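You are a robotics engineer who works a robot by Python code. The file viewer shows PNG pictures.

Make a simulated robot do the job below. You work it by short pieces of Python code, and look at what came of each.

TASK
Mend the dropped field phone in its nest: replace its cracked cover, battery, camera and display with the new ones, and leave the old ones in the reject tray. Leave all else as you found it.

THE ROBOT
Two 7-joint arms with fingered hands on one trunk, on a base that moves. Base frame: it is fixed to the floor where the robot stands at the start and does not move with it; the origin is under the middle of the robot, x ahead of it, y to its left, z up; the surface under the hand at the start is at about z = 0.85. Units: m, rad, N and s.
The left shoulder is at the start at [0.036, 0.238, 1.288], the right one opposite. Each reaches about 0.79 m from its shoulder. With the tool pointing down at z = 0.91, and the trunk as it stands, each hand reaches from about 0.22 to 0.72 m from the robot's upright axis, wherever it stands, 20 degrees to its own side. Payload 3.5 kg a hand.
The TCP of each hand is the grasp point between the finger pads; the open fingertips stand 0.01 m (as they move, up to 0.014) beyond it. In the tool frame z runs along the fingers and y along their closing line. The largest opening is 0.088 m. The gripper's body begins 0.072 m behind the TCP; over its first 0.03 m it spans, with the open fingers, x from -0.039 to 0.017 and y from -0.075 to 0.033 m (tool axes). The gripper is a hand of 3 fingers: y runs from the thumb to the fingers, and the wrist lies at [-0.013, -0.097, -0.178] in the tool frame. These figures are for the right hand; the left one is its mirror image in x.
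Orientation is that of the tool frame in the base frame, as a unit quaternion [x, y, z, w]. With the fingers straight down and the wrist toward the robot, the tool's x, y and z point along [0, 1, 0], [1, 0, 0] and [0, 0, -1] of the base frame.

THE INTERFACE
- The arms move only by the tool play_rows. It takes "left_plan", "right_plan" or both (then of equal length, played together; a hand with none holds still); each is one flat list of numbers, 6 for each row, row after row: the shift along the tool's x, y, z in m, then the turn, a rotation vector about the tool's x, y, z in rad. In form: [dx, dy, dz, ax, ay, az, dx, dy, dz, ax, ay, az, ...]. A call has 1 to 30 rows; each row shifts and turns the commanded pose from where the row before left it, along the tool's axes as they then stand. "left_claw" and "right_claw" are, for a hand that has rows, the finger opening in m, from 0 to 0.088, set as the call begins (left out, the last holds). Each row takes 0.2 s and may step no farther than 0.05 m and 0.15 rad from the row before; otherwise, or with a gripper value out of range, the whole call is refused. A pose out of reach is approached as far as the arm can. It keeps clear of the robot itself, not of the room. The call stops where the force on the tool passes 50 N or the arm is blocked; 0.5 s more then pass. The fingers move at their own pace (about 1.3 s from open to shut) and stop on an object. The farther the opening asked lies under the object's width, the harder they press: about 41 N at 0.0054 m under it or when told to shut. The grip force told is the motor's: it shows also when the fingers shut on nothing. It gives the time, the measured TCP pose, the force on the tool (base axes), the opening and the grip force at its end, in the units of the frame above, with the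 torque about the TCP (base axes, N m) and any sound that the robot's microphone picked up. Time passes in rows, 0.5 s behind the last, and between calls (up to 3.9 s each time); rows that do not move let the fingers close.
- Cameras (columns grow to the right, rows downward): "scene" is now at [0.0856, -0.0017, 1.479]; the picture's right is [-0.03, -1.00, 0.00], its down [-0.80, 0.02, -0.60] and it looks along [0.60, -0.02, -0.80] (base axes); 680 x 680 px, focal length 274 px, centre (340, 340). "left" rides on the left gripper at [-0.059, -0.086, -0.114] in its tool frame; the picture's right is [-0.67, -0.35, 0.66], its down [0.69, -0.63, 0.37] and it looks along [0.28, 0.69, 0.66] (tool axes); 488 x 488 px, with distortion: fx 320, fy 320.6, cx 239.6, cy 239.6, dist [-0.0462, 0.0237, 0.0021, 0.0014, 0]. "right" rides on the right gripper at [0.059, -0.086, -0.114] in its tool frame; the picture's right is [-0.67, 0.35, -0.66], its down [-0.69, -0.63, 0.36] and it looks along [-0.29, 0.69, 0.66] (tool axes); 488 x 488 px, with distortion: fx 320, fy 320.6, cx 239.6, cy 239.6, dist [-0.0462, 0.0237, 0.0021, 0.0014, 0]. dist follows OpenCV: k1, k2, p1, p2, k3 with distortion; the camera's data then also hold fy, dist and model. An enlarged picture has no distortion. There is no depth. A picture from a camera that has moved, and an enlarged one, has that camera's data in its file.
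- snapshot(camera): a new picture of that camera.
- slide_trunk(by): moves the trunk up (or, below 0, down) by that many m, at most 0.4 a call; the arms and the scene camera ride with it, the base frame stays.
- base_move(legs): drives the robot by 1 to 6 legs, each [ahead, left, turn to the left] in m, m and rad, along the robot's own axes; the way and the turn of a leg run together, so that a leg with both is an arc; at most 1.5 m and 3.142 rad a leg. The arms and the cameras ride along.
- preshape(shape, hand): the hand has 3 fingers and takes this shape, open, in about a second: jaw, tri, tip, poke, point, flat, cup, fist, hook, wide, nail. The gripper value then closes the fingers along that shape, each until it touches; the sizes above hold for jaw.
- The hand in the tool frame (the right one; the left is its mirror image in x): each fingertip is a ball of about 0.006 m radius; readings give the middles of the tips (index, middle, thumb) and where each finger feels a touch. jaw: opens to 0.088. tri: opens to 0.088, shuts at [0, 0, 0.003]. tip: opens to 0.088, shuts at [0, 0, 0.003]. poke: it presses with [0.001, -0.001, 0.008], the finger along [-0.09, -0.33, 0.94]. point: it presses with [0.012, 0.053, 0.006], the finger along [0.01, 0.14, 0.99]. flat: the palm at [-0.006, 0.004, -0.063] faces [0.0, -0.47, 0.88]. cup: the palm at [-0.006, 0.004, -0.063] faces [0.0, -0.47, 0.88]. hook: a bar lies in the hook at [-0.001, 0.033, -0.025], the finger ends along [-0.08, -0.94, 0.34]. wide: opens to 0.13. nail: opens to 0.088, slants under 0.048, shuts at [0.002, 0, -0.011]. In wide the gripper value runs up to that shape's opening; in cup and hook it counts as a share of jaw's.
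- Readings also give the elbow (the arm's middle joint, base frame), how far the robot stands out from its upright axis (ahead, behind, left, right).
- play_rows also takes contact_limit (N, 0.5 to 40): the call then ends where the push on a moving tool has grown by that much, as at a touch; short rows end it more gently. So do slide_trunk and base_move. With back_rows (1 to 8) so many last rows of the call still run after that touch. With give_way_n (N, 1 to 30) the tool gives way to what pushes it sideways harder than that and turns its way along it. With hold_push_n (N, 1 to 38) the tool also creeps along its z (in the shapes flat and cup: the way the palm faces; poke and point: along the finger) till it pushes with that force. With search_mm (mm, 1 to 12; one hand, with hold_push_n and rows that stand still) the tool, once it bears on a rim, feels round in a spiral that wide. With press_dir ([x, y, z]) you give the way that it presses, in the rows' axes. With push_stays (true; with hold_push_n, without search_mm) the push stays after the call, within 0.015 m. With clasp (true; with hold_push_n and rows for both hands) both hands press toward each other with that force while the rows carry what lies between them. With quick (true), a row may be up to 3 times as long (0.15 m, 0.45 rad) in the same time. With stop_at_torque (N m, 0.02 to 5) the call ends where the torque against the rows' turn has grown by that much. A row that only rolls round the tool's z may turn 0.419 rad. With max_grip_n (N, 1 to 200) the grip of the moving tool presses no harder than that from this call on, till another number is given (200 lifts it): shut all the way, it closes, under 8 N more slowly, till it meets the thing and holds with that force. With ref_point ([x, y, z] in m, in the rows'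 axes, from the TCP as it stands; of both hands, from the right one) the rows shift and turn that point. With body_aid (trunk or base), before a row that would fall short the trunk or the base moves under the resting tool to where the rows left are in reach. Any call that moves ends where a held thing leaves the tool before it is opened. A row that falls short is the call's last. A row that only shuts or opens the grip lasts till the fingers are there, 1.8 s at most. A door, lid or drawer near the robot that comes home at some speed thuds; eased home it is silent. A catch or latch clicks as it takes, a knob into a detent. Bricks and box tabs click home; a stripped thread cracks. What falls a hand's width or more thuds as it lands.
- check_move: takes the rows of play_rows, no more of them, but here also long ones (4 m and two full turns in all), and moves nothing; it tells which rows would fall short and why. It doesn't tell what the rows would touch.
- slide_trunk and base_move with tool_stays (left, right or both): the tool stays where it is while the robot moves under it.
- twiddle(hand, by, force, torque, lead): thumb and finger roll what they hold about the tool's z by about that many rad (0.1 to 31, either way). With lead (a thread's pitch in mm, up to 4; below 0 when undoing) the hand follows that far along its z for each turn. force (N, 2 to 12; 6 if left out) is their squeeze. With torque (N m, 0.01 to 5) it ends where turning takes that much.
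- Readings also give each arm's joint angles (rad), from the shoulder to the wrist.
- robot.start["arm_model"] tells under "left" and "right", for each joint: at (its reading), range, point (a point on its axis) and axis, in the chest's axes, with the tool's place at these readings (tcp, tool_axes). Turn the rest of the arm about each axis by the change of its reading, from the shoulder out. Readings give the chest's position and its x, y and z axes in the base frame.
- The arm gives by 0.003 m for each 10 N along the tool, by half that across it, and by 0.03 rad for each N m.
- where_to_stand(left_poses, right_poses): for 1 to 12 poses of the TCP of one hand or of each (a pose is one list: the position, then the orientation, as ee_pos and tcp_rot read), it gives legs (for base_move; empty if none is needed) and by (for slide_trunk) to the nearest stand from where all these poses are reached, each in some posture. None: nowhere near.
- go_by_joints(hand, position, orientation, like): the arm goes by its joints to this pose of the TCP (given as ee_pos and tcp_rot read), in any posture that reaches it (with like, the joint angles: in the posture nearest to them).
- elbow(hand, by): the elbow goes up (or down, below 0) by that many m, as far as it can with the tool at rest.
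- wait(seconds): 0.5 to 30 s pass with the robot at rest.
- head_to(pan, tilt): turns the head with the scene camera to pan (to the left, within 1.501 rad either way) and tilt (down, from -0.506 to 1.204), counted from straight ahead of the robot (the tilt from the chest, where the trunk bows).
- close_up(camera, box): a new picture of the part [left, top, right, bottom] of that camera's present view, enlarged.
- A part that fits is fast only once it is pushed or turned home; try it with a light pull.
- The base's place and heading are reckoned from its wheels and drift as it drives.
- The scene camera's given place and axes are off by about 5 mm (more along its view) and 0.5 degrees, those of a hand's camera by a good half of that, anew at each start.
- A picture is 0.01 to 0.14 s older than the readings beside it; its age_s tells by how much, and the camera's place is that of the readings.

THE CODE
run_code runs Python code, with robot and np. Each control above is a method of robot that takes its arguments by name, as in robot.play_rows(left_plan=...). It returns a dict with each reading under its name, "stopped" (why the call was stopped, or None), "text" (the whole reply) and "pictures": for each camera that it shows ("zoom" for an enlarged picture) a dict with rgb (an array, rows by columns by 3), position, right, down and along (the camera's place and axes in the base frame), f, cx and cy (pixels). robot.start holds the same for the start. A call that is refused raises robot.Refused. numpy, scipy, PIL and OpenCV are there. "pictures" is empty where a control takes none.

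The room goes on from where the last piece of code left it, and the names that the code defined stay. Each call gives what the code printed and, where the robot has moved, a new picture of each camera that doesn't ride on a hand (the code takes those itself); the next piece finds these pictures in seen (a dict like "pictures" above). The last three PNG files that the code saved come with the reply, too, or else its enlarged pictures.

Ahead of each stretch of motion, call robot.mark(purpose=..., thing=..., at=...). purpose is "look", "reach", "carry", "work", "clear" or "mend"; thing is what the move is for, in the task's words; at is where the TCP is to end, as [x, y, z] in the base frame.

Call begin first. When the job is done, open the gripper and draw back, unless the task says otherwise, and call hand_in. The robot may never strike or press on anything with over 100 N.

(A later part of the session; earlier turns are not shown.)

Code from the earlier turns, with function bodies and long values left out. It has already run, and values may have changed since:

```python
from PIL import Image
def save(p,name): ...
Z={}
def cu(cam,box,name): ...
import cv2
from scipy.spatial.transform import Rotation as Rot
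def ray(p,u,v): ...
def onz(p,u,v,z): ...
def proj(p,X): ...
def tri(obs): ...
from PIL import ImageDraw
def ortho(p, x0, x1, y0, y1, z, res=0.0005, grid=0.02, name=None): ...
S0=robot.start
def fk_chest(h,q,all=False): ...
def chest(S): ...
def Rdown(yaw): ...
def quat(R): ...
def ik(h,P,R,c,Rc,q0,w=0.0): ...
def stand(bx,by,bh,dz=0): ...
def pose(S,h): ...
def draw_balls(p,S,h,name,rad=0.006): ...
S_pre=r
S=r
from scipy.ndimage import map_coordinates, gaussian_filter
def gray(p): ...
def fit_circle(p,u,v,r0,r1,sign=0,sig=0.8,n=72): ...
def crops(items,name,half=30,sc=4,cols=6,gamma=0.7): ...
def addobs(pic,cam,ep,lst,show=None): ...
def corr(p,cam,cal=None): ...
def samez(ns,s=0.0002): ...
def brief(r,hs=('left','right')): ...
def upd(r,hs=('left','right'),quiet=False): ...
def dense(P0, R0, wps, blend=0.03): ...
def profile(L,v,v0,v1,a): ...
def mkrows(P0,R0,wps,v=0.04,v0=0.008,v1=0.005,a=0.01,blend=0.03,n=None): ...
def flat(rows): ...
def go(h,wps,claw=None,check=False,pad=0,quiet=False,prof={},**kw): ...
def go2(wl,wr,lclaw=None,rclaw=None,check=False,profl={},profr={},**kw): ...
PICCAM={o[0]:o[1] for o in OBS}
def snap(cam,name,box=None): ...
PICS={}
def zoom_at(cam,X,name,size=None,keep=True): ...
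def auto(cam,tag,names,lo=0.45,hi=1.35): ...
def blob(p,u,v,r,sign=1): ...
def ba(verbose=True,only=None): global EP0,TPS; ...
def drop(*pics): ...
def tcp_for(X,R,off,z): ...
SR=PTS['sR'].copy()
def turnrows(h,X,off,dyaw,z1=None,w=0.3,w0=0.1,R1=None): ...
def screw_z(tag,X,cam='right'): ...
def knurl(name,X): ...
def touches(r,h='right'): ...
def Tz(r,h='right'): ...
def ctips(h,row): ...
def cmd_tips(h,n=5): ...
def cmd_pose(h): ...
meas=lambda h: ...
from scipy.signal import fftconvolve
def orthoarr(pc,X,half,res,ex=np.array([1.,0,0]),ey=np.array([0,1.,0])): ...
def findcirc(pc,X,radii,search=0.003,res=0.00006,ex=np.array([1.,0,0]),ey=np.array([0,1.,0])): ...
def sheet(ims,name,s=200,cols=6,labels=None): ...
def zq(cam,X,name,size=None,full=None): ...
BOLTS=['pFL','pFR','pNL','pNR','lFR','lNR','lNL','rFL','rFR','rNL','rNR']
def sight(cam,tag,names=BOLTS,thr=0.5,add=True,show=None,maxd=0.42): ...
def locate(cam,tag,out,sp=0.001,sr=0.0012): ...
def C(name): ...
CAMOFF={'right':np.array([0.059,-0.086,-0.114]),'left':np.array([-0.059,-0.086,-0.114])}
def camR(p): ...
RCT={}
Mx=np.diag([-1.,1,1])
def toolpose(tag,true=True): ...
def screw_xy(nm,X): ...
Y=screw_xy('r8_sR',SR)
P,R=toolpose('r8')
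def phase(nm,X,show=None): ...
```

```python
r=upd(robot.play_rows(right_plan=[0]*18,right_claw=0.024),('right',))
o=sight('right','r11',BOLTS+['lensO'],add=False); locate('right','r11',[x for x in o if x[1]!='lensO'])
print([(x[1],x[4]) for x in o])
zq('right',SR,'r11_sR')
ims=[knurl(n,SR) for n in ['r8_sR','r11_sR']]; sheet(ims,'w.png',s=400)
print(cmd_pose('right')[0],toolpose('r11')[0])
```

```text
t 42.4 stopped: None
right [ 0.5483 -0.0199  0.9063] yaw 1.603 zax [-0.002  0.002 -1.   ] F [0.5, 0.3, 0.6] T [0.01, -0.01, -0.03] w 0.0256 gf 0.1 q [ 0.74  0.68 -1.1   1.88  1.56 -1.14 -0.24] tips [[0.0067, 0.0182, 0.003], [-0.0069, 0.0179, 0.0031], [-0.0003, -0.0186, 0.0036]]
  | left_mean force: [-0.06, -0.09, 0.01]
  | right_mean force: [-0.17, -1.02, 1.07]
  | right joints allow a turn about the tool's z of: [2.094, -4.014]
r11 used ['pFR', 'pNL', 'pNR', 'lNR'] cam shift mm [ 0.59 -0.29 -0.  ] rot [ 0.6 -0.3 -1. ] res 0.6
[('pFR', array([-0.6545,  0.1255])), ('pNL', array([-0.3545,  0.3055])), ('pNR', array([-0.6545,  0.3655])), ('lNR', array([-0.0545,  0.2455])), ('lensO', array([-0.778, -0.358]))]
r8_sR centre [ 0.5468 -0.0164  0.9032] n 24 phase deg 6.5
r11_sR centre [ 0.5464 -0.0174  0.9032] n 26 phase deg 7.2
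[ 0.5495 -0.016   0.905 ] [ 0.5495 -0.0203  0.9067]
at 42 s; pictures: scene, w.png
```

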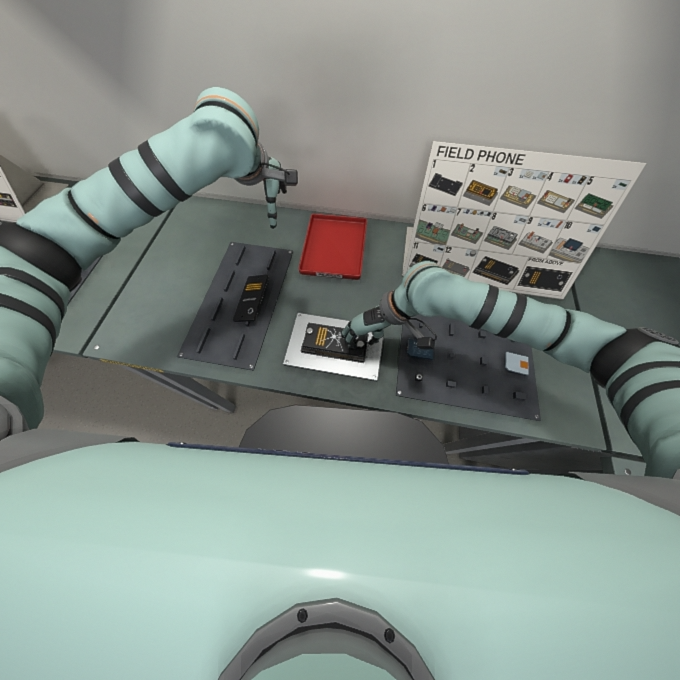

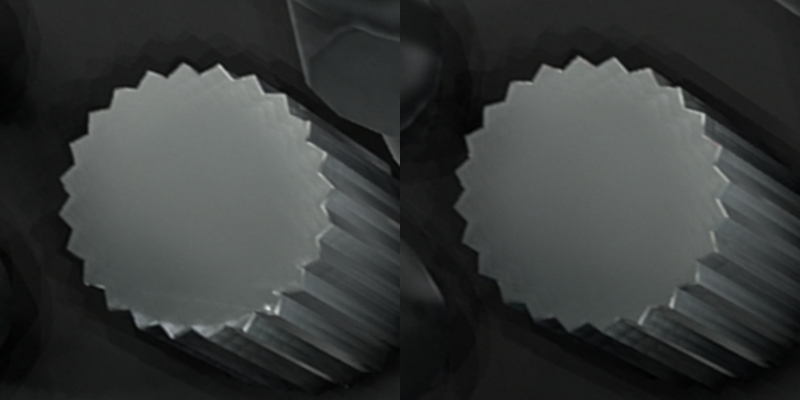

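```python
robot.mark(purpose='mend',thing='right thumb screw of the cracked cover',at=[SR[0],SR[1],0.917])
R=Rdown(0.1); OFF=np.array([-0.001,0.001,0])
r=go('right',[(np.array([0.5485,-0.017,0.9185]),Rdown(1.55)),(tcp_for(SR,R,OFF,0.9185),R)],prof=dict(v=0.048,v0=0.012,v1=0.015,a=0.02,blend=0.01))
r=upd(robot.play_rows(right_plan=[0]*12,right_claw=0.0,max_grip_n=15),('right',))
zq('right',SR+[0,0,0.004],'r12',size=110); save(Z['r12'],'r12.png')
print(cmd_pose('right')[0])
```

```text
t 45.4 stopped: None
right [ 0.5458 -0.0152  0.919 ] yaw 0.096 zax [-0.007  0.001 -1.   ] F [0.1, -0.1, -0.2] T [0.0, 0.01, 0.02] w 0.0253 gf 0.1 q [ 0.29  0.28 -0.92  2.13  0.54 -2.    1.54] tips [[0.0067, 0.0182, 0.003], [-0.0069, 0.0179, 0.0031], [-0.0003, -0.0186, 0.0036]]
  | right joints allow a turn about the tool's z of: [0.698, -5.585]
t 46.9 stopped: None
right [ 0.5457 -0.0152  0.9188] yaw 0.099 zax [-0.006 -0.    -1.   ] F [0.2, 0.6, 1.0] T [0.0, 0.0, -0.01] w 0.0001 gf 14.8 q [ 0.3   0.28 -0.92  2.13  0.54 -2.    1.54] tips [[0.0071, 0.0027, 0.0029], [-0.0055, 0.0007, 0.0019], [0.0008, -0.0021, 0.0017]]
  | left_mean force: [0.06, 0.01, 0.14]
  | right_mean force: [-0.01, 0.04, 0.05]
  | right joints allow a turn about the tool's z of: [0.698, -5.585]
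[ 0.5455 -0.015   0.919 ]
at 47 s; pictures: scene, r12.png
```

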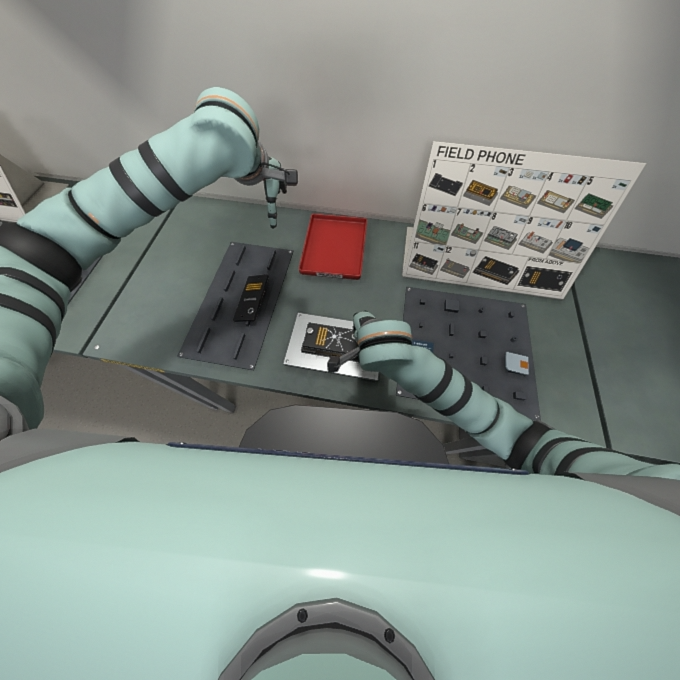

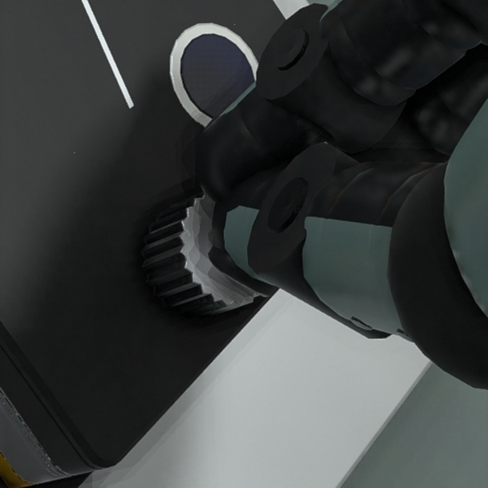

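```python
OFF=np.array([0.0008,0.0012,0]); R=Rdown(0.1)
robot.mark(purpose='work',thing='right thumb screw of the cracked cover',at=[SR[0],SR[1],0.911])
r=go('right',[(tcp_for(SR,R,OFF,0.9125),R)],prof=dict(v=0.004,v0=0.004,v1=0.002,a=0.002),quiet=True)
r=upd(robot.play_rows(right_plan=[0]*30,hold_push_n=20),('right',))
P,R=meas('right'); print(R.T@(SR-P),cmd_pose('right')[0])
zq('right',SR+[0,0,0.002],'r13',size=110); save(Z['r13'],'r13.png')
```

```text
t 48.9 stopped: None
right [ 0.547  -0.0168  0.9124] yaw 0.100 zax [ 0.004  0.004 -1.   ] F [2.9, 0.0, 19.8] T [0.07, -0.13, -0.03] w 0.0001 gf 15.0 q [ 0.3   0.3  -0.93  2.12  0.52 -1.95  1.53] tips [[0.0057, 0.0026, 0.0025], [-0.0062, -0.0002, 0.0022], [0.0013, -0.0019, 0.0008]]
  | left_mean force: [0.32, 0.24, 0.27]
  | right_mean force: [2.09, 0.31, 16.08]
  | right_touch: [[0.0047, 0.0029, 0.0075], -, -]
  | right joints allow a turn about the tool's z of: [0.698, -5.585]
[ 0.0004 -0.0002  0.0092] [ 0.5455 -0.017   0.905 ]
at 49 s; pictures: scene, r13.png
```

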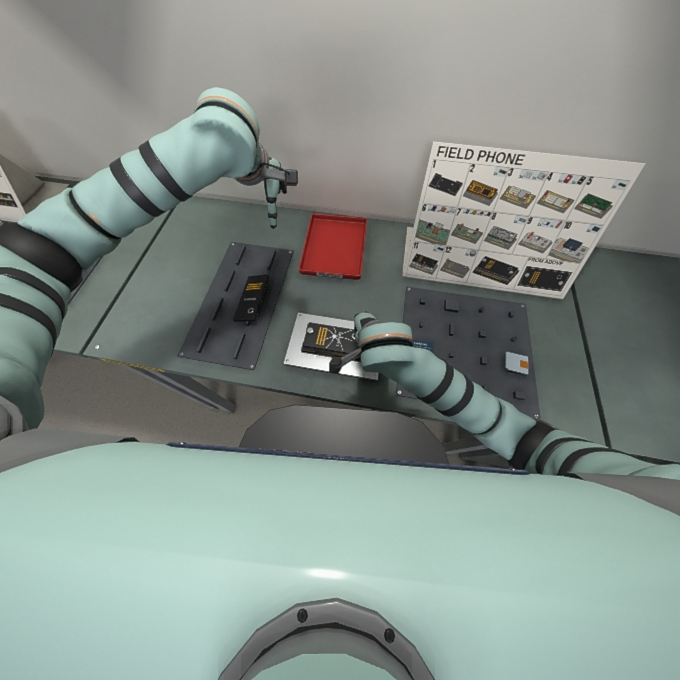

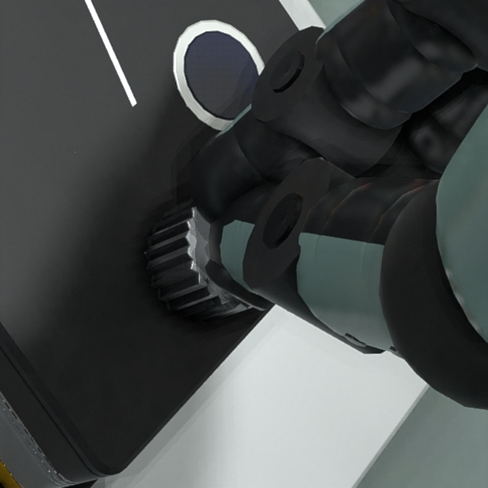

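```python
r=upd(robot.play_rows(right_plan=[0,0,0,0,0.04,0]*2+[0]*12,hold_push_n=20,ref_point=[0,0.001,0.008]),('right',))
```

```text
t 49.9 stopped: None
right [ 0.5479 -0.0183  0.9117] yaw 0.097 zax [ 0.002  0.085 -0.996] F [1.5, 0.0, 19.7] T [0.09, -0.09, 0.02] w 0.0001 gf 15.3 q [ 0.28  0.35 -0.92  2.14  0.52 -1.84  1.53] tips [[0.0057, 0.0026, 0.0025], [-0.0062, -0.0002, 0.0022], [0.0013, -0.0019, 0.0008]]
  | left_mean force: [-0.11, 0.19, 0.06]
  | right_mean force: [2.41, 0.42, 19.58]
  | right_touch: [[0.003, 0.0034, 0.0066], -, -]
  | right joints allow a turn about the tool's z of: [0.698, -5.585]
at 50 s; pictures: scene
```

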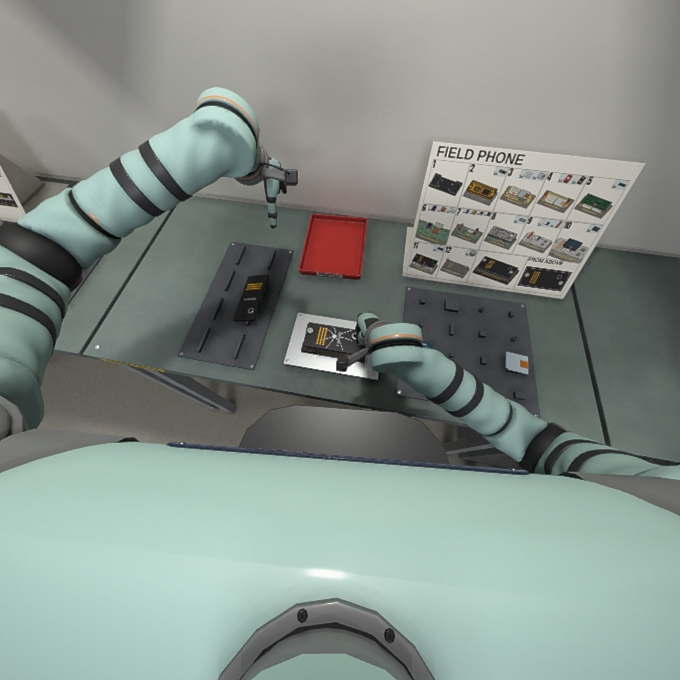

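```python
def spinrows(h,X,dyaw,w=0.2,w0=0.08,dz=0,pose0=None):
    P0,R0=pose0 or cmd_pose(h); ts=profile(abs(dyaw),w,w0,w0,0.1)/abs(dyaw); rows=[];P,R=P0,R0
    for t in ts:
        Q=Rot.from_euler('z',dyaw*t).as_matrix(); R2=Q@R0; P2=np.array([X[0],X[1],P0[2]])+Q@(P0-[X[0],X[1],P0[2]])+[0,0,dz*t]
        rows.append(np.r_[R.T@(P2-P),Rot.from_matrix(R.T@R2).as_rotvec()]); P,R=P2,R2
    return np.array(rows)
Pc,Rc_=cmd_pose('right'); Pm,Rm=meas('right'); print(Pc,Pm)
r=upd(robot.play_rows(right_plan=flat(spinrows('right',SR+(Pc-Pm),1.0,w=0.14)),hold_push_n=20),('right',))
zq('right',SR+[0,0,0.002],'r14',size=110); save(Z['r14'],'r14.png')
```

```text
[ 0.5457 -0.0179  0.9043] [ 0.5479 -0.0183  0.9117]
t 51.9 stopped: None
right [ 0.5496 -0.0162  0.9116] yaw 1.098 zax [-0.069  0.039 -0.997] F [5.3, -1.1, 20.4] T [0.07, 0.04, -0.05] w 0.0001 gf 15.1 q [ 0.66  0.7  -1.08  2.01  1.16 -1.12  0.46] tips [[0.0057, 0.0026, 0.0025], [-0.0078, 0.0001, 0.0021], [0.0009, -0.002, 0.001]]
  | right_touch: [[0.0032, 0.0016, 0.0056], -, -]
  | right joints allow a turn about the tool's z of: [1.745, -4.363]
at 52 s; pictures: scene, r14.png
```

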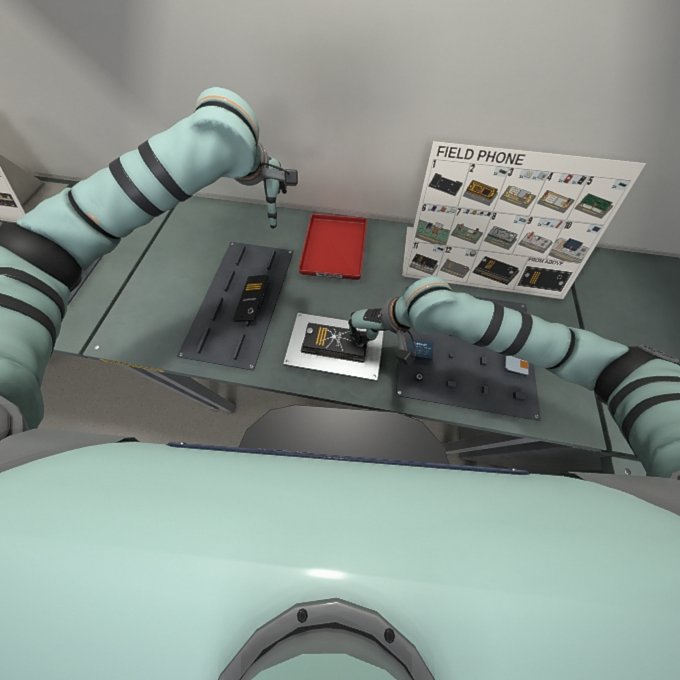

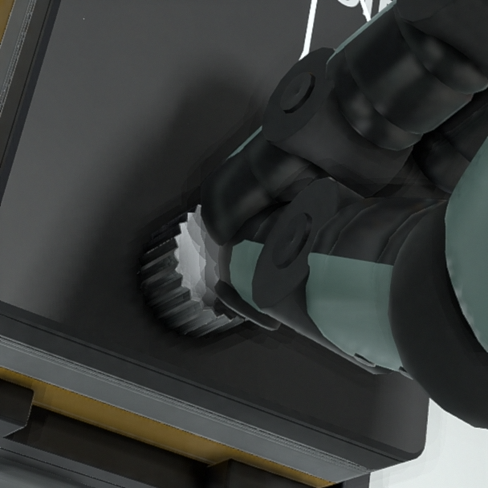

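```python
o=sight('right','r14f',BOLTS,add=False); locate('right','r14f',o)
ims=[]
for n in ['r11_sR','r13','r14']:
    pc=C(n); im=ortho(pc,SR[0]-0.011,SR[0]+0.011,SR[1]-0.011,SR[1]+0.011,SR[2],res=0.00005,grid=0)
    im=Image.fromarray((255*(np.asarray(im)/255.)**0.5).astype(np.uint8)); d=ImageDraw.Draw(im)
    for k in range(24):
        a=np.radians(7+15*k); 
        pts=[(220-r_*np.sin(a)/0.00005,220-r_*np.cos(a)/0.00005) for r_ in (0.0068,0.008)]; d.line(pts,fill=(255,0,0))
    ims.append(im)
sheet(ims,'w.png',s=440)
```

```text
r14f used ['pFL', 'pFR', 'pNL', 'pNR', 'lNR'] cam shift mm [0.58 0.93 0.02] rot [-0.1  0.  -0.2] res 0.3
at 52 s; pictures: w.png
```

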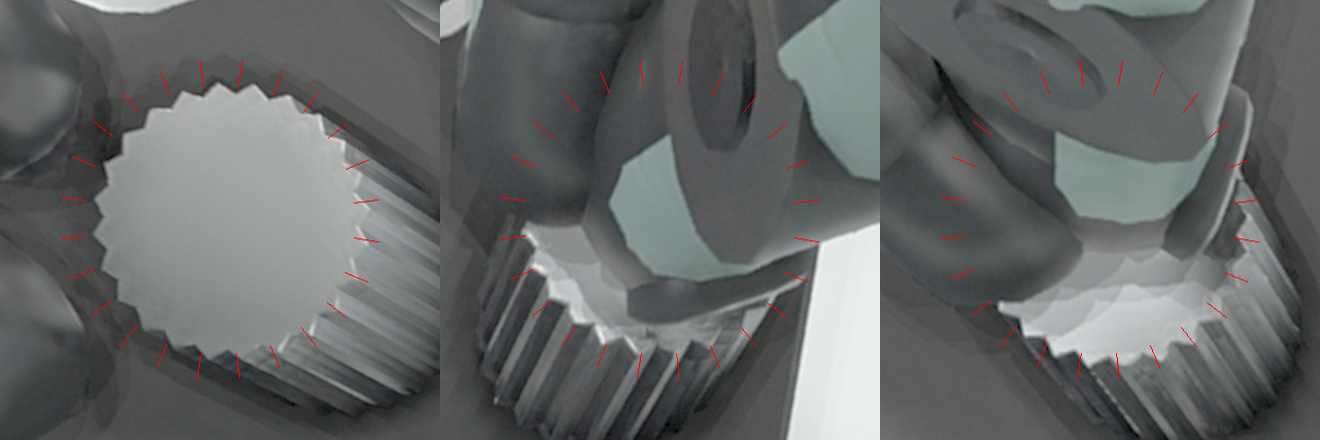

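```python
Pc,Rc_=cmd_pose('right'); Pm,Rm=meas('right'); print(Pc,Pm)
r=upd(robot.play_rows(right_plan=flat(spinrows('right',SR+np.array([-0.002,0,0]),1.4,w=0.14)),hold_push_n=20),('right',))
print(cmd_pose('right')[0])
zq('right',SR+[0,0,0.002],'r15',size=110); save(Z['r15'],'r15.png')
```

```text
[ 0.547  -0.016   0.9037] [ 0.5496 -0.0162  0.9116]
t 54.5 stopped: None
right [ 0.5457 -0.0129  0.9122] yaw 2.492 zax [-0.048 -0.06  -0.997] F [3.5, 2.0, 21.1] T [-0.02, 0.09, -0.03] w 0.0001 gf 15.5 q [ 1.02  0.47 -1.25  1.48  2.26 -1.66 -0.96] tips [[0.0053, 0.0008, 0.0032], [-0.0072, -0.0015, 0.0021], [0.0009, -0.002, 0.001]]
  | right joints allow a turn about the tool's z of: [3.142, -3.142]
[ 0.5448 -0.0147  0.9037]
at 54 s; pictures: scene, r15.png
```

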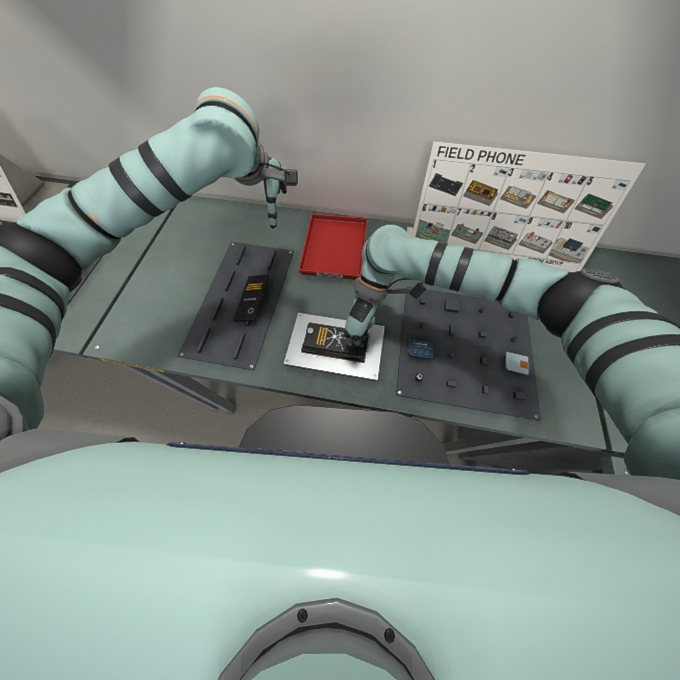

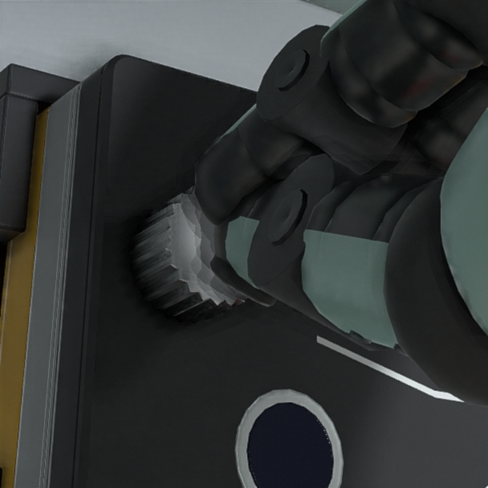

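```python
Pc,Rc_=cmd_pose('right')
r=go('right',[(Pc+[0,0,0.016],Rc_),(np.array([SR[0],SR[1],0.923]),Rdown(1.6))],prof=dict(v=0.048,v0=0.008,v1=0.015,a=0.02,blend=0.01))
o=sight('right','r16',BOLTS+['lensO','crack'],add=False); locate('right','r16',[x for x in o if x[1] in BOLTS]); print([(x[1],x[4]) for x in o])
zq('right',SR,'r16_sR')
ims=[knurl(n,SR) for n in ['r11_sR','r16_sR']]+[(255*(Z['r16_sR']['rgb']/255.)**0.6).astype(np.uint8)]; sheet(ims,'w.png',s=400)
```

```text
t 57.4 stopped: None
right [ 0.5466 -0.0169  0.9236] yaw 1.601 zax [ 0.002  0.    -1.   ] F [-0.2, 0.4, -0.6] T [-0.03, 0.04, 0.03] w 0.0001 gf 14.5 q [ 0.83  0.72 -1.17  1.92  1.57 -1.09 -0.17] tips [[0.005, 0.002, 0.0033], [-0.0072, -0.0015, 0.0021], [0.0005, -0.0023, 0.0017]]
  | right joints allow a turn about the tool's z of: [2.269, -4.014]
r16 used ['pFR', 'pNL', 'pNR', 'lNR'] cam shift mm [0.8  0.09 0.65] rot [ 0.3 -0.1 -0.8] res 0.4
[('pFR', array([-1.3745, -0.3545])), ('pNL', array([-0.7745, -1.0145])), ('pNR', array([-0.8345, -0.2345])), ('lNR', array([-0.5945, -1.3145]))]
r11_sR centre [ 0.5464 -0.0174  0.9032] n 26 phase deg 7.2
r16_sR centre [ 0.5474 -0.0164  0.9032] n 17 phase deg 11.1
at 57 s; pictures: scene, w.png
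```

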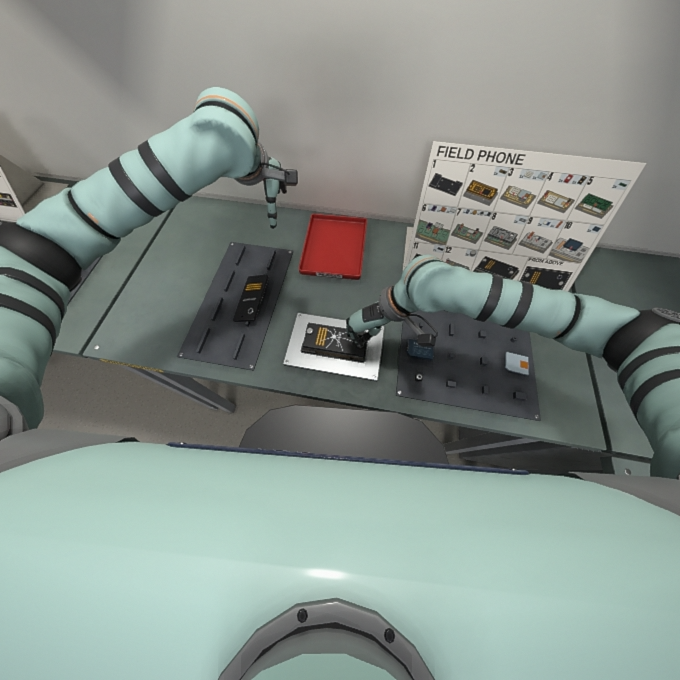

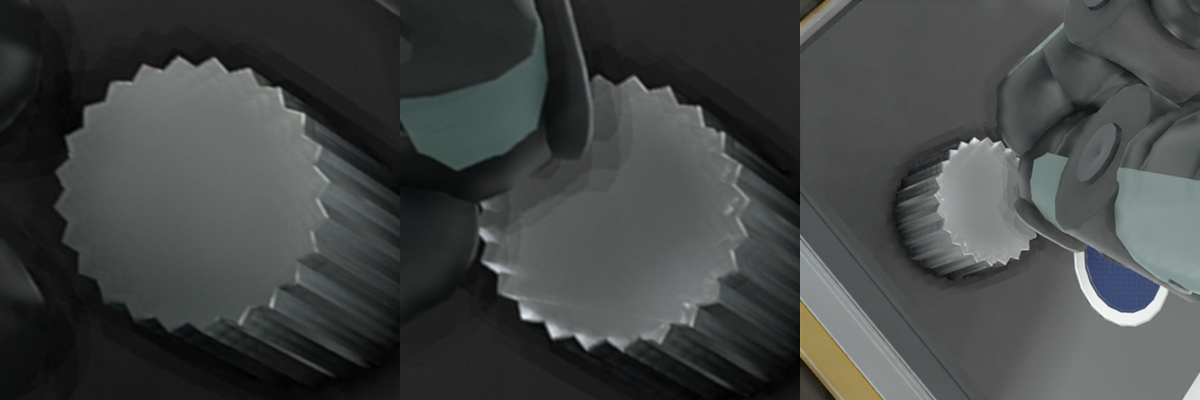

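```python
OFF=np.array([-0.0006,0.0285,0]); R=Rdown(0.3)
robot.mark(purpose='reach',thing='right thumb screw of the cracked cover',at=tcp_for(SR,R,OFF,0.917).tolist())
r=go('right',[(tcp_for(SR,R,OFF,0.9175),R)],claw=0.045,prof=dict(v=0.048,v0=0.015,v1=0.015,a=0.02),max_grip_n=200)
o=sight('right','r17',BOLTS,add=False); locate('right','r17',o)
zq('right',SR+[0,0,0.004],'r17a',size=110)
Y=screw_xy('r17a',SR); P,R=toolpose('r17'); print(Y,P,R.T@(Y-P))
Image.fromarray((255*(Z['r17a']['rgb']/255.)**0.6).astype(np.uint8)).save('w.png')
```

```text
t 60.1 stopped: None
right [ 0.5196 -0.0235  0.9176] yaw 0.294 zax [ 0.  0. -1.] F [0.4, 0.2, -0.5] T [-0.02, 0.01, 0.01] w 0.0431 gf 0.2 q [ 0.32  0.44 -1.01  2.23  0.6  -1.86  1.45] tips [[0.007, 0.0291, 0.0026], [-0.0071, 0.0283, 0.003], [0.0001, -0.029, 0.0029]]
  | right joints allow a turn about the tool's z of: [0.873, -5.411]
r17 used ['pFL', 'pNR'] cam shift mm [0.7  0.27 0.51] rot [ 0.4 -0.1 -0.5] res 0.4
[ 0.5464 -0.0168  0.9032] [ 0.5201 -0.024   0.9171] [-0.0007  0.0272  0.0139]
at 60 s; pictures: scene, w.png
```

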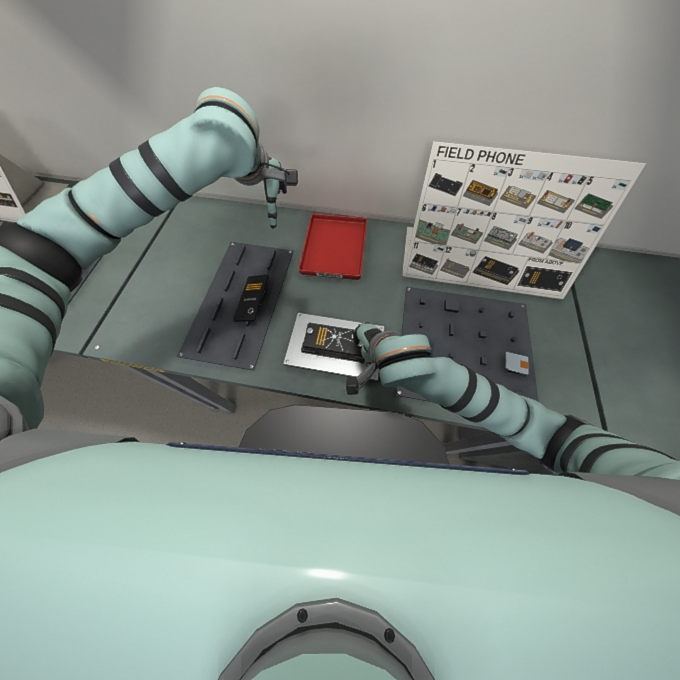

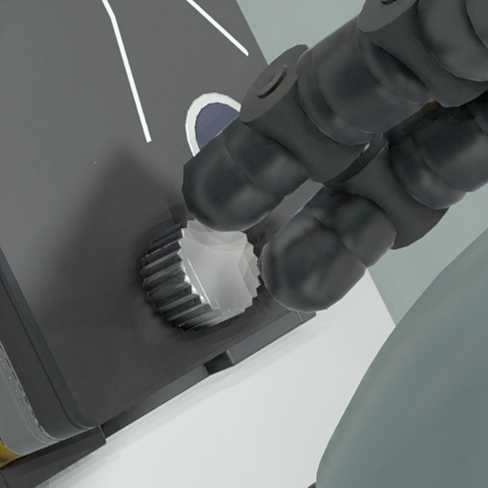

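```python
robot.mark(purpose='work',thing='right thumb screw of the cracked cover',at=[0.519,-0.024,0.912])
upd(robot.play_rows(right_plan=[-0.0004,-0.0012,0.003,0,0,0, 0,0,0.002,0,0,0]),('right',),True)
r=upd(robot.play_rows(right_plan=[0]*30,hold_push_n=25),('right',))
def wrench_at(r,X,h='right'):
    P,R=pose(r,h); F=np.array(r[h+'_wrist_force']); T=np.array(r[h+'_ft_torque'])+np.cross(P-X,F); print('about point: F',F,'T base',T.round(3),'T tool',(R.T@T).round(3)); return T
wrench_at(r,SR)
zq('right',SR+[0,0,0.002],'r18',size=110); Image.fromarray((255*(Z['r18']['rgb']/255.)**0.6).astype(np.uint8)).save('w.png')
```

```text
t 62.1 stopped: None
right [ 0.519  -0.0239  0.9118] yaw 0.297 zax [ 0.03  0.01 -1.  ] F [0.0, -1.7, 26.9] T [0.28, -0.73, -0.05] w 0.0448 gf 0.0 q [ 0.32  0.46 -1.03  2.22  0.53 -1.79  1.44] tips [[0.0076, 0.027, 0.0034], [-0.0089, 0.0278, 0.0026], [0.0001, -0.029, 0.0029]]
  | left_mean force: [-0.13, -0.02, -0.15]
  | right_mean force: [-0.1, -1.11, 18.18]
  | right_touch: [[0.0053, 0.0294, 0.0088], [-0.0063, 0.027, 0.0096], -]
  | right joints allow a turn about the tool's z of: [0.873, -5.411]
about point: F [ 0.  -1.7 26.9] T base [ 0.092  0.017 -0.003] T tool [-0.011  0.093  0.006]
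at 62 s; pictures: scene, w.png
```

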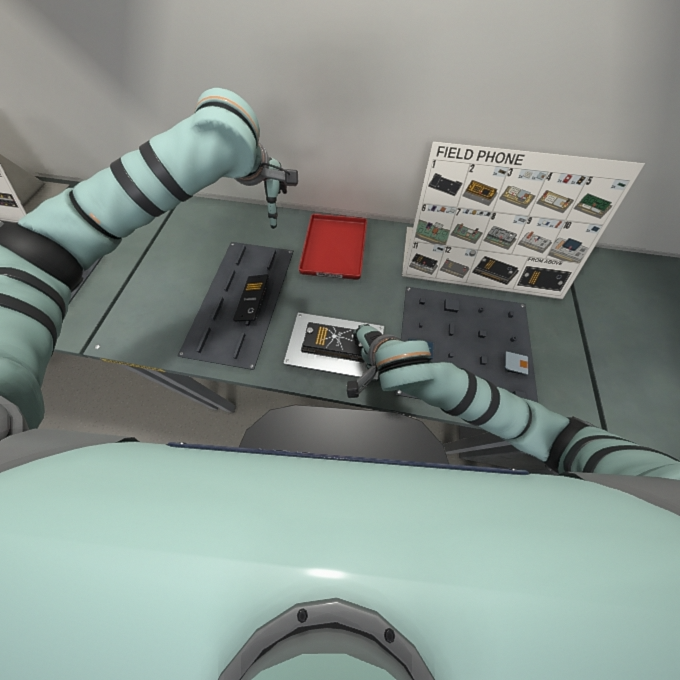

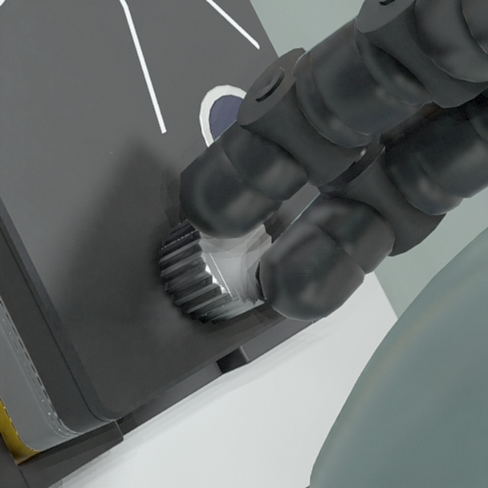

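```python
def spin2(h,X,off,dyaw,tilt=0.0,w=0.14,w0=0.06,dz=0):
    # turn about the vertical through the tool point off (kept where it is commanded), adding a tilt about tool y
    P0,R0=cmd_pose(h); A=P0+R0@off; ts=profile(abs(dyaw),w,w0,w0,0.1)/abs(dyaw); rows=[];P,R=P0,R0
    for i,t in enumerate(ts):
        k=min(1,(i+1)/2); R2=Rot.from_euler('z',dyaw*t).as_matrix()@R0@Rot.from_rotvec([0,tilt*k,0]).as_matrix()
        A2=A+[0,0,dz*t]
        if X is not None: A2[:2]+=(X[:2]-A[:2])*min(1,t*2)
        P2=A2-R2@off; rows.append(np.r_[R.T@(P2-P),Rot.from_matrix(R.T@R2).as_rotvec()]); P,R=P2,R2
    return np.array(rows)
OFFT=np.array([-0.0005,0.028,0.009])
P0,R0=cmd_pose('right'); print(P0+R0@OFFT)
r=upd(robot.play_rows(right_plan=flat(spin2('right',None,OFFT,0.5,tilt=0.03,w=0.1)),hold_push_n=25),('right',))
wrench_at(r,SR)
zq('right',SR+[0,0,0.002],'r19',size=110); sheet([(255*(Z[n]['rgb']/255.)**0.6).astype(np.uint8) for n in ['r18','r19']],'w.png',s=488)
```

```text
[ 0.5449 -0.0169  0.892 ]
t 63.9 stopped: None
right [ 0.5245 -0.0364  0.9112] yaw 0.799 zax [-0.002  0.038 -0.999] F [-2.6, -1.3, 22.9] T [0.27, -0.5, 0.0] w 0.0434 gf 0.1 q [ 0.51  0.73 -1.08  2.2   0.8  -1.27  0.91] tips [[0.0076, 0.0276, 0.0044], [-0.0076, 0.0256, 0.0018], [0.0001, -0.029, 0.0029]]
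  | right_touch: [-, [-0.0082, 0.0254, 0.0087], -]
  | right joints allow a turn about the tool's z of: [1.571, -4.887]
about point: F [-2.6 -1.3 22.9] T base [-0.178 -0.011 -0.023] T tool [ 0.119 -0.132  0.023]
at 64 s; pictures: scene, w.png
```

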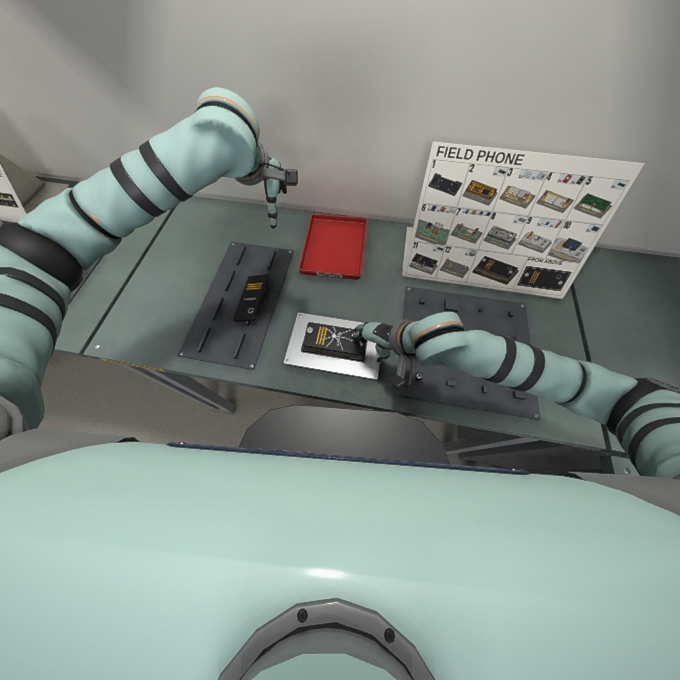

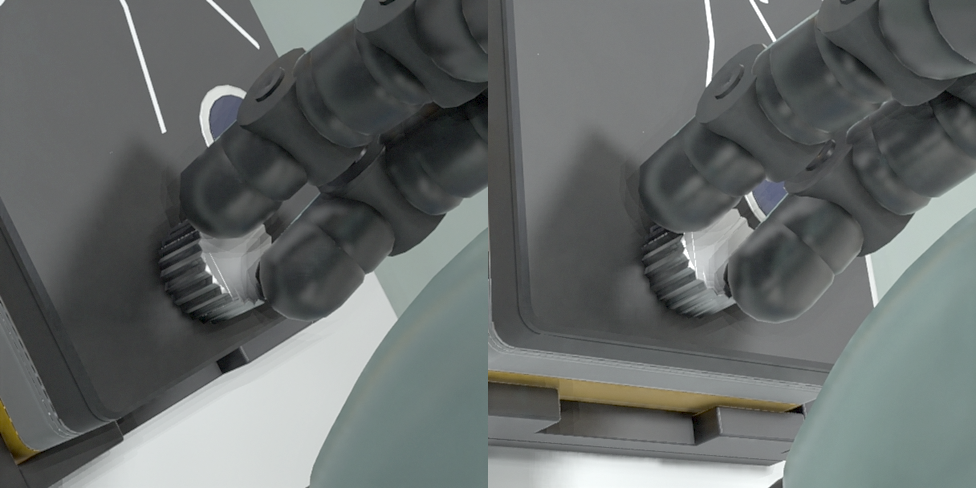

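```python
def zig(nm,X,search=0.002,ro=0.0069,ri=0.00625,res=0.00005):
    pc=C(nm); im,a=orthoarr(pc,X,0.0105,res); g=gaussian_filter(np.log(im.astype(float).mean(2)+12),1.0)
    gy,gx=np.gradient(g); m=np.hypot(gx,gy); F=np.minimum(m,np.percentile(m,95))**0.7*np.exp(2j*np.arctan2(gy,gx)); best=None; sc_all=[]
    n=int(ro/res)+4; c0=len(a)//2; k=int(search/res)
    for ph in np.arange(0,15,0.75):
        K=np.zeros((2*n+1,2*n+1),complex); th=np.radians(ph+7.5*np.arange(49)); rr=np.where(np.arange(49)%2==0,ro,ri)/res
        V=np.stack([n-rr*np.sin(th),n-rr*np.cos(th)],1)
        for p0,p1 in zip(V[:-1],V[1:]):
            d=p1-p0; na=np.arctan2(d[0],-d[1])
            for t in np.linspace(0.1,0.9,14):
                q=p0+t*d; K[int(round(q[1])),int(round(q[0]))]+=np.exp(-2j*na)
        sc=fftconvolve(F,K[::-1,::-1],mode='same').real[c0-k:c0+k+1,c0-k:c0+k+1]; i,j=np.unravel_index(np.argmax(sc),sc.shape); sc_all.append(sc[i,j])
        if best is None or sc[i,j]>best[0]: best=(sc[i,j],ph,i+c0-k,j+c0-k,V)
    s,ph,i,j,V=best; Y=X-np.array([a[i],a[j],0]); vis=(255*(im/255.)**0.5).astype(np.uint8).copy()
    cv2.polylines(vis,[np.round(V-n+[j,i]).astype(np.int32)],True,(255,0,0),1)
    print(nm,'phase',ph,'centre',Y,'contrast %.2f'%(s/np.min(sc_all))); return Y,ph,vis
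sheet([zig(n,SR)[2] for n in ['r2_sR','r11_sR','r16_sR','r17a','r18','r19']],'w.png',s=400,cols=3)
```

```text
r2_sR phase 5.25 centre [ 0.5465 -0.0157  0.9032] contrast 7.77
r11_sR phase 5.25 centre [ 0.5467 -0.0168  0.9032] contrast 5.58
r16_sR phase 6.0 centre [ 0.5467 -0.0168  0.9032] contrast 3.94
r17a phase 5.25 centre [ 0.5464 -0.0166  0.9032] contrast 3.20
r18 phase 5.25 centre [ 0.5472 -0.0172  0.9032] contrast 2.42
r19 phase 6.0 centre [ 0.5468 -0.0161  0.9032] contrast 2.84
at 64 s; pictures: w.png
```

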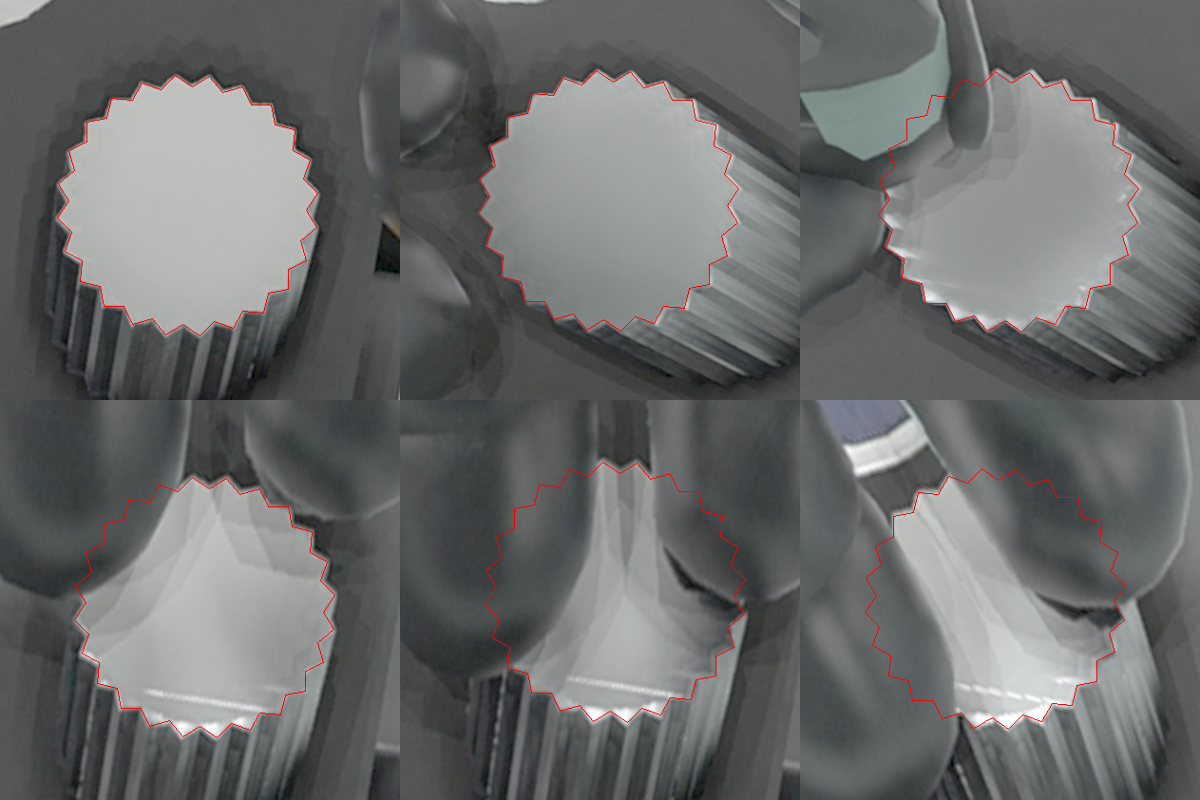

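```python
robot.mark(purpose='mend',thing='right thumb screw of the cracked cover',at=[SR[0],SR[1],0.919])
def Rt(yaw,ax=0,ay=0): return Rdown(yaw)@Rot.from_rotvec([ax,ay,0]).as_matrix()
Pc,Rc_=cmd_pose('right'); R=Rt(1.3,-0.05)
r=go('right',[(np.r_[Pc[:2],0.92],Rc_),(np.array([SR[0],SR[1],0.921]),R)],prof=dict(v=0.04,v0=0.008,v1=0.01,a=0.02,blend=0.01),quiet=True)
upd(robot.preshape(shape='tip',hand='right'),('right',),True)
r=upd(robot.play_rows(right_plan=[0]*6,right_claw=0.021),('right',))
o=sight('right','r20',BOLTS,add=False); locate('right','r20',o)
zq('right',SR,'r20a'); Y,ph,vis=zig('r20a',SR); P,R=toolpose('r20'); print(Y,P,cmd_pose('right')[0]); sheet([vis],'w.png',s=400)
```

```text
t 68.6 stopped: None
right [ 0.5472 -0.0169  0.9205] yaw 1.300 zax [ 0.01   0.045 -0.999] F [0.1, 0.1, 0.4] T [0.01, -0.01, -0.02] w 0.0201 gf 0.0 q [ 0.77  0.76 -1.19  2.03  1.23 -0.97  0.24] tips [[0.0005, 0.0156, 0.0031], [-0.0078, -0.0035, -0.0397], [-0.0005, -0.017, 0.0028]]
  | left_mean force: [-0.27, 0.12, 0.12]
  | right_mean force: [0.09, 0.02, 0.07]
  | right joints allow a turn about the tool's z of: [1.92, -4.363]
r20 used ['pFR', 'pNL', 'pNR', 'lNR'] cam shift mm [-0.59 -0.49  0.96] rot [ 0.3 -0.2 -0.3] res 0.3
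r20a phase 6.0 centre [ 0.5473 -0.0164  0.9032] contrast 3.47
[ 0.5473 -0.0164  0.9032] [ 0.5474 -0.0169  0.9204] [ 0.5468 -0.0164  0.921 ]
at 69 s; pictures: scene, w.png
```

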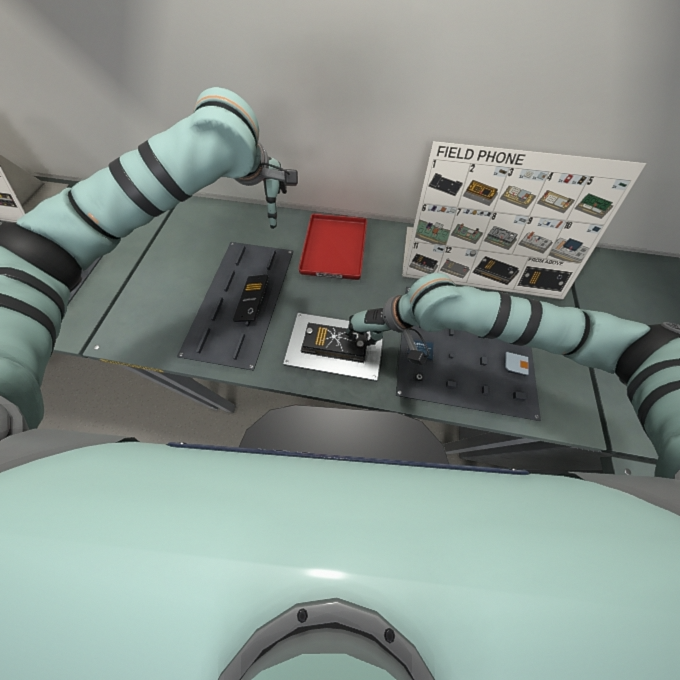

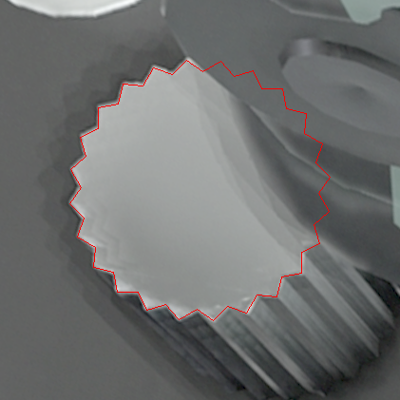

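```python
SRn=np.array([0.547,-0.0164,0.9032]); R=Rt(1.3,-0.05); OFFP=np.array([0,0,0.003])
robot.mark(purpose='work',thing='right thumb screw of the cracked cover',at=[SRn[0],SRn[1],0.904])
r=go('right',[(tcp_for(SRn,R,OFFP,0.905),R)],prof=dict(v=0.006,v0=0.004,v1=0.002,a=0.002),quiet=True)
r=upd(robot.play_rows(right_plan=[0]*18,hold_push_n=4),('right',))
r=upd(robot.play_rows(right_plan=[0]*18,right_claw=0.0,max_grip_n=7,hold_push_n=4),('right',))
def look_screw(tag,X=None,size=110):
    X=SR if X is None else X
    zq('right',X,tag,size=size); Y,ph,vis=zig(tag,X); sheet([(255*(Z[tag]['rgb']/255.)**0.6).astype(np.uint8),vis],'w.png',s=488); return Y,ph
wrench_at(r,SRn); look_screw('r21')
```

```text
t 70.9 stopped: None
right [ 0.5471 -0.0165  0.904 ] yaw 1.298 zax [ 0.009  0.051 -0.999] F [0.0, 0.1, 5.1] T [0.11, -0.03, 0.0] w 0.0216 gf 0.0 q [ 0.74  0.75 -1.2   1.99  1.2  -0.93  0.19] tips [[0.0005, 0.0156, 0.0031], [-0.0078, -0.0035, -0.0397], [-0.0005, -0.017, 0.0028]]
  | left_mean force: [0.03, 0.21, 0.05]
  | right_mean force: [0.04, 0.36, 3.17]
  | right_touch: [[0.0031, 0.0177, 0.01], -, -]
  | right joints allow a turn about the tool's z of: [1.92, -4.363]
t 72.4 stopped: None
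right [ 0.5457 -0.0161  0.9044] yaw 1.298 zax [ 0.009  0.051 -0.999] F [-0.4, 1.0, 3.6] T [0.07, -0.01, -0.06] w 0.0036 gf 6.9 q [ 0.74  0.75 -1.2   1.99  1.2  -0.93  0.2 ] tips [[0.0002, 0.0103, 0.0044], [-0.0076, -0.0034, -0.0436], [0.0001, -0.011, 0.0031]]
  | left_mean force: [-0.01, 0.1, 0.27]
  | right_mean force: [-0.13, 1.24, 4.53]
  | right_touch: [[0.0011, 0.0093, 0.0058], -, [0.0003, -0.0065, 0.0026]]
  | right joints allow a turn about the tool's z of: [1.92, -4.363]
about point: F [-0.4  1.   3.6] T base [ 0.07  -0.006 -0.061] T tool [-0.069  0.01   0.061]
r21 phase 5.25 centre [ 0.5467 -0.0163  0.9032] contrast 2.13
at 72 s; pictures: scene, w.png
```

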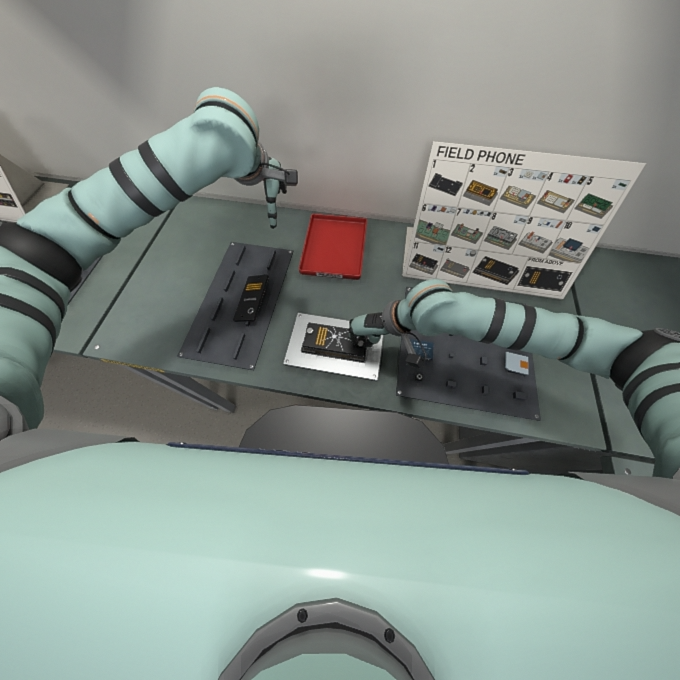

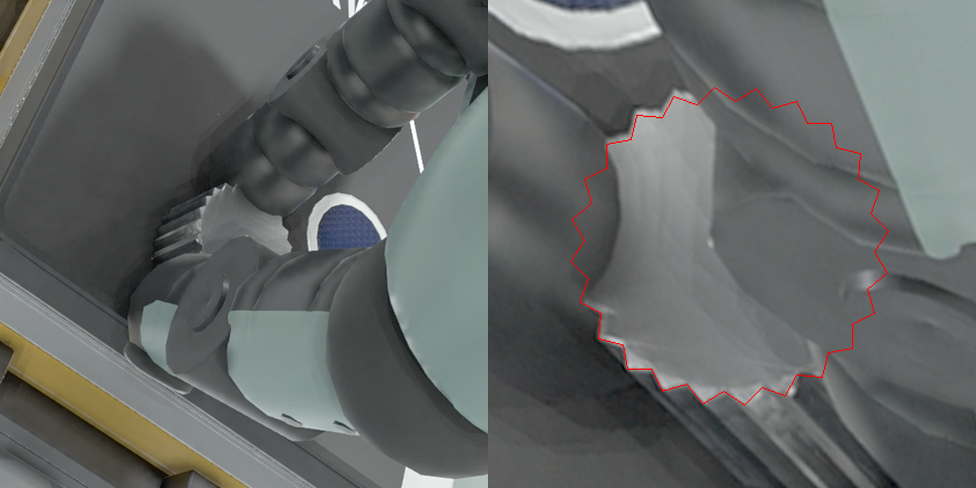

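```python
r=upd(robot.play_rows(right_plan=flat(spin2('right',None,OFFP,-0.7,w=0.14)),hold_push_n=4),('right',))
wrench_at(r,SRn); look_screw('r22'); P,R=meas('right'); print(R.T@(SRn-P))
```

```text
t 74.1 stopped: None
right [ 0.5461 -0.0159  0.9052] yaw 0.609 zax [ 0.039  0.027 -0.999] F [0.2, 3.1, 5.4] T [0.05, -0.07, 0.13] w 0.0017 gf 7.0 q [ 0.44  0.56 -1.02  2.14  0.65 -1.45  1.08] tips [[0.0, 0.0092, 0.0043], [-0.0068, -0.0021, -0.0497], [-0.0049, -0.012, 0.0025]]
  | right_touch: [[0.0025, 0.0079, 0.0067], -, [-0.0027, -0.0129, 0.0079]]
  | right joints allow a turn about the tool's z of: [1.222, -5.061]
about point: F [0.2 3.1 5.4] T base [ 0.046 -0.065  0.127] T tool [-0.08   0.007 -0.127]
r22 phase 5.25 centre [ 0.5465 -0.0176  0.9032] contrast 2.56
[-0.0009  0.0004  0.002 ]
at 74 s; pictures: scene, w.png
```

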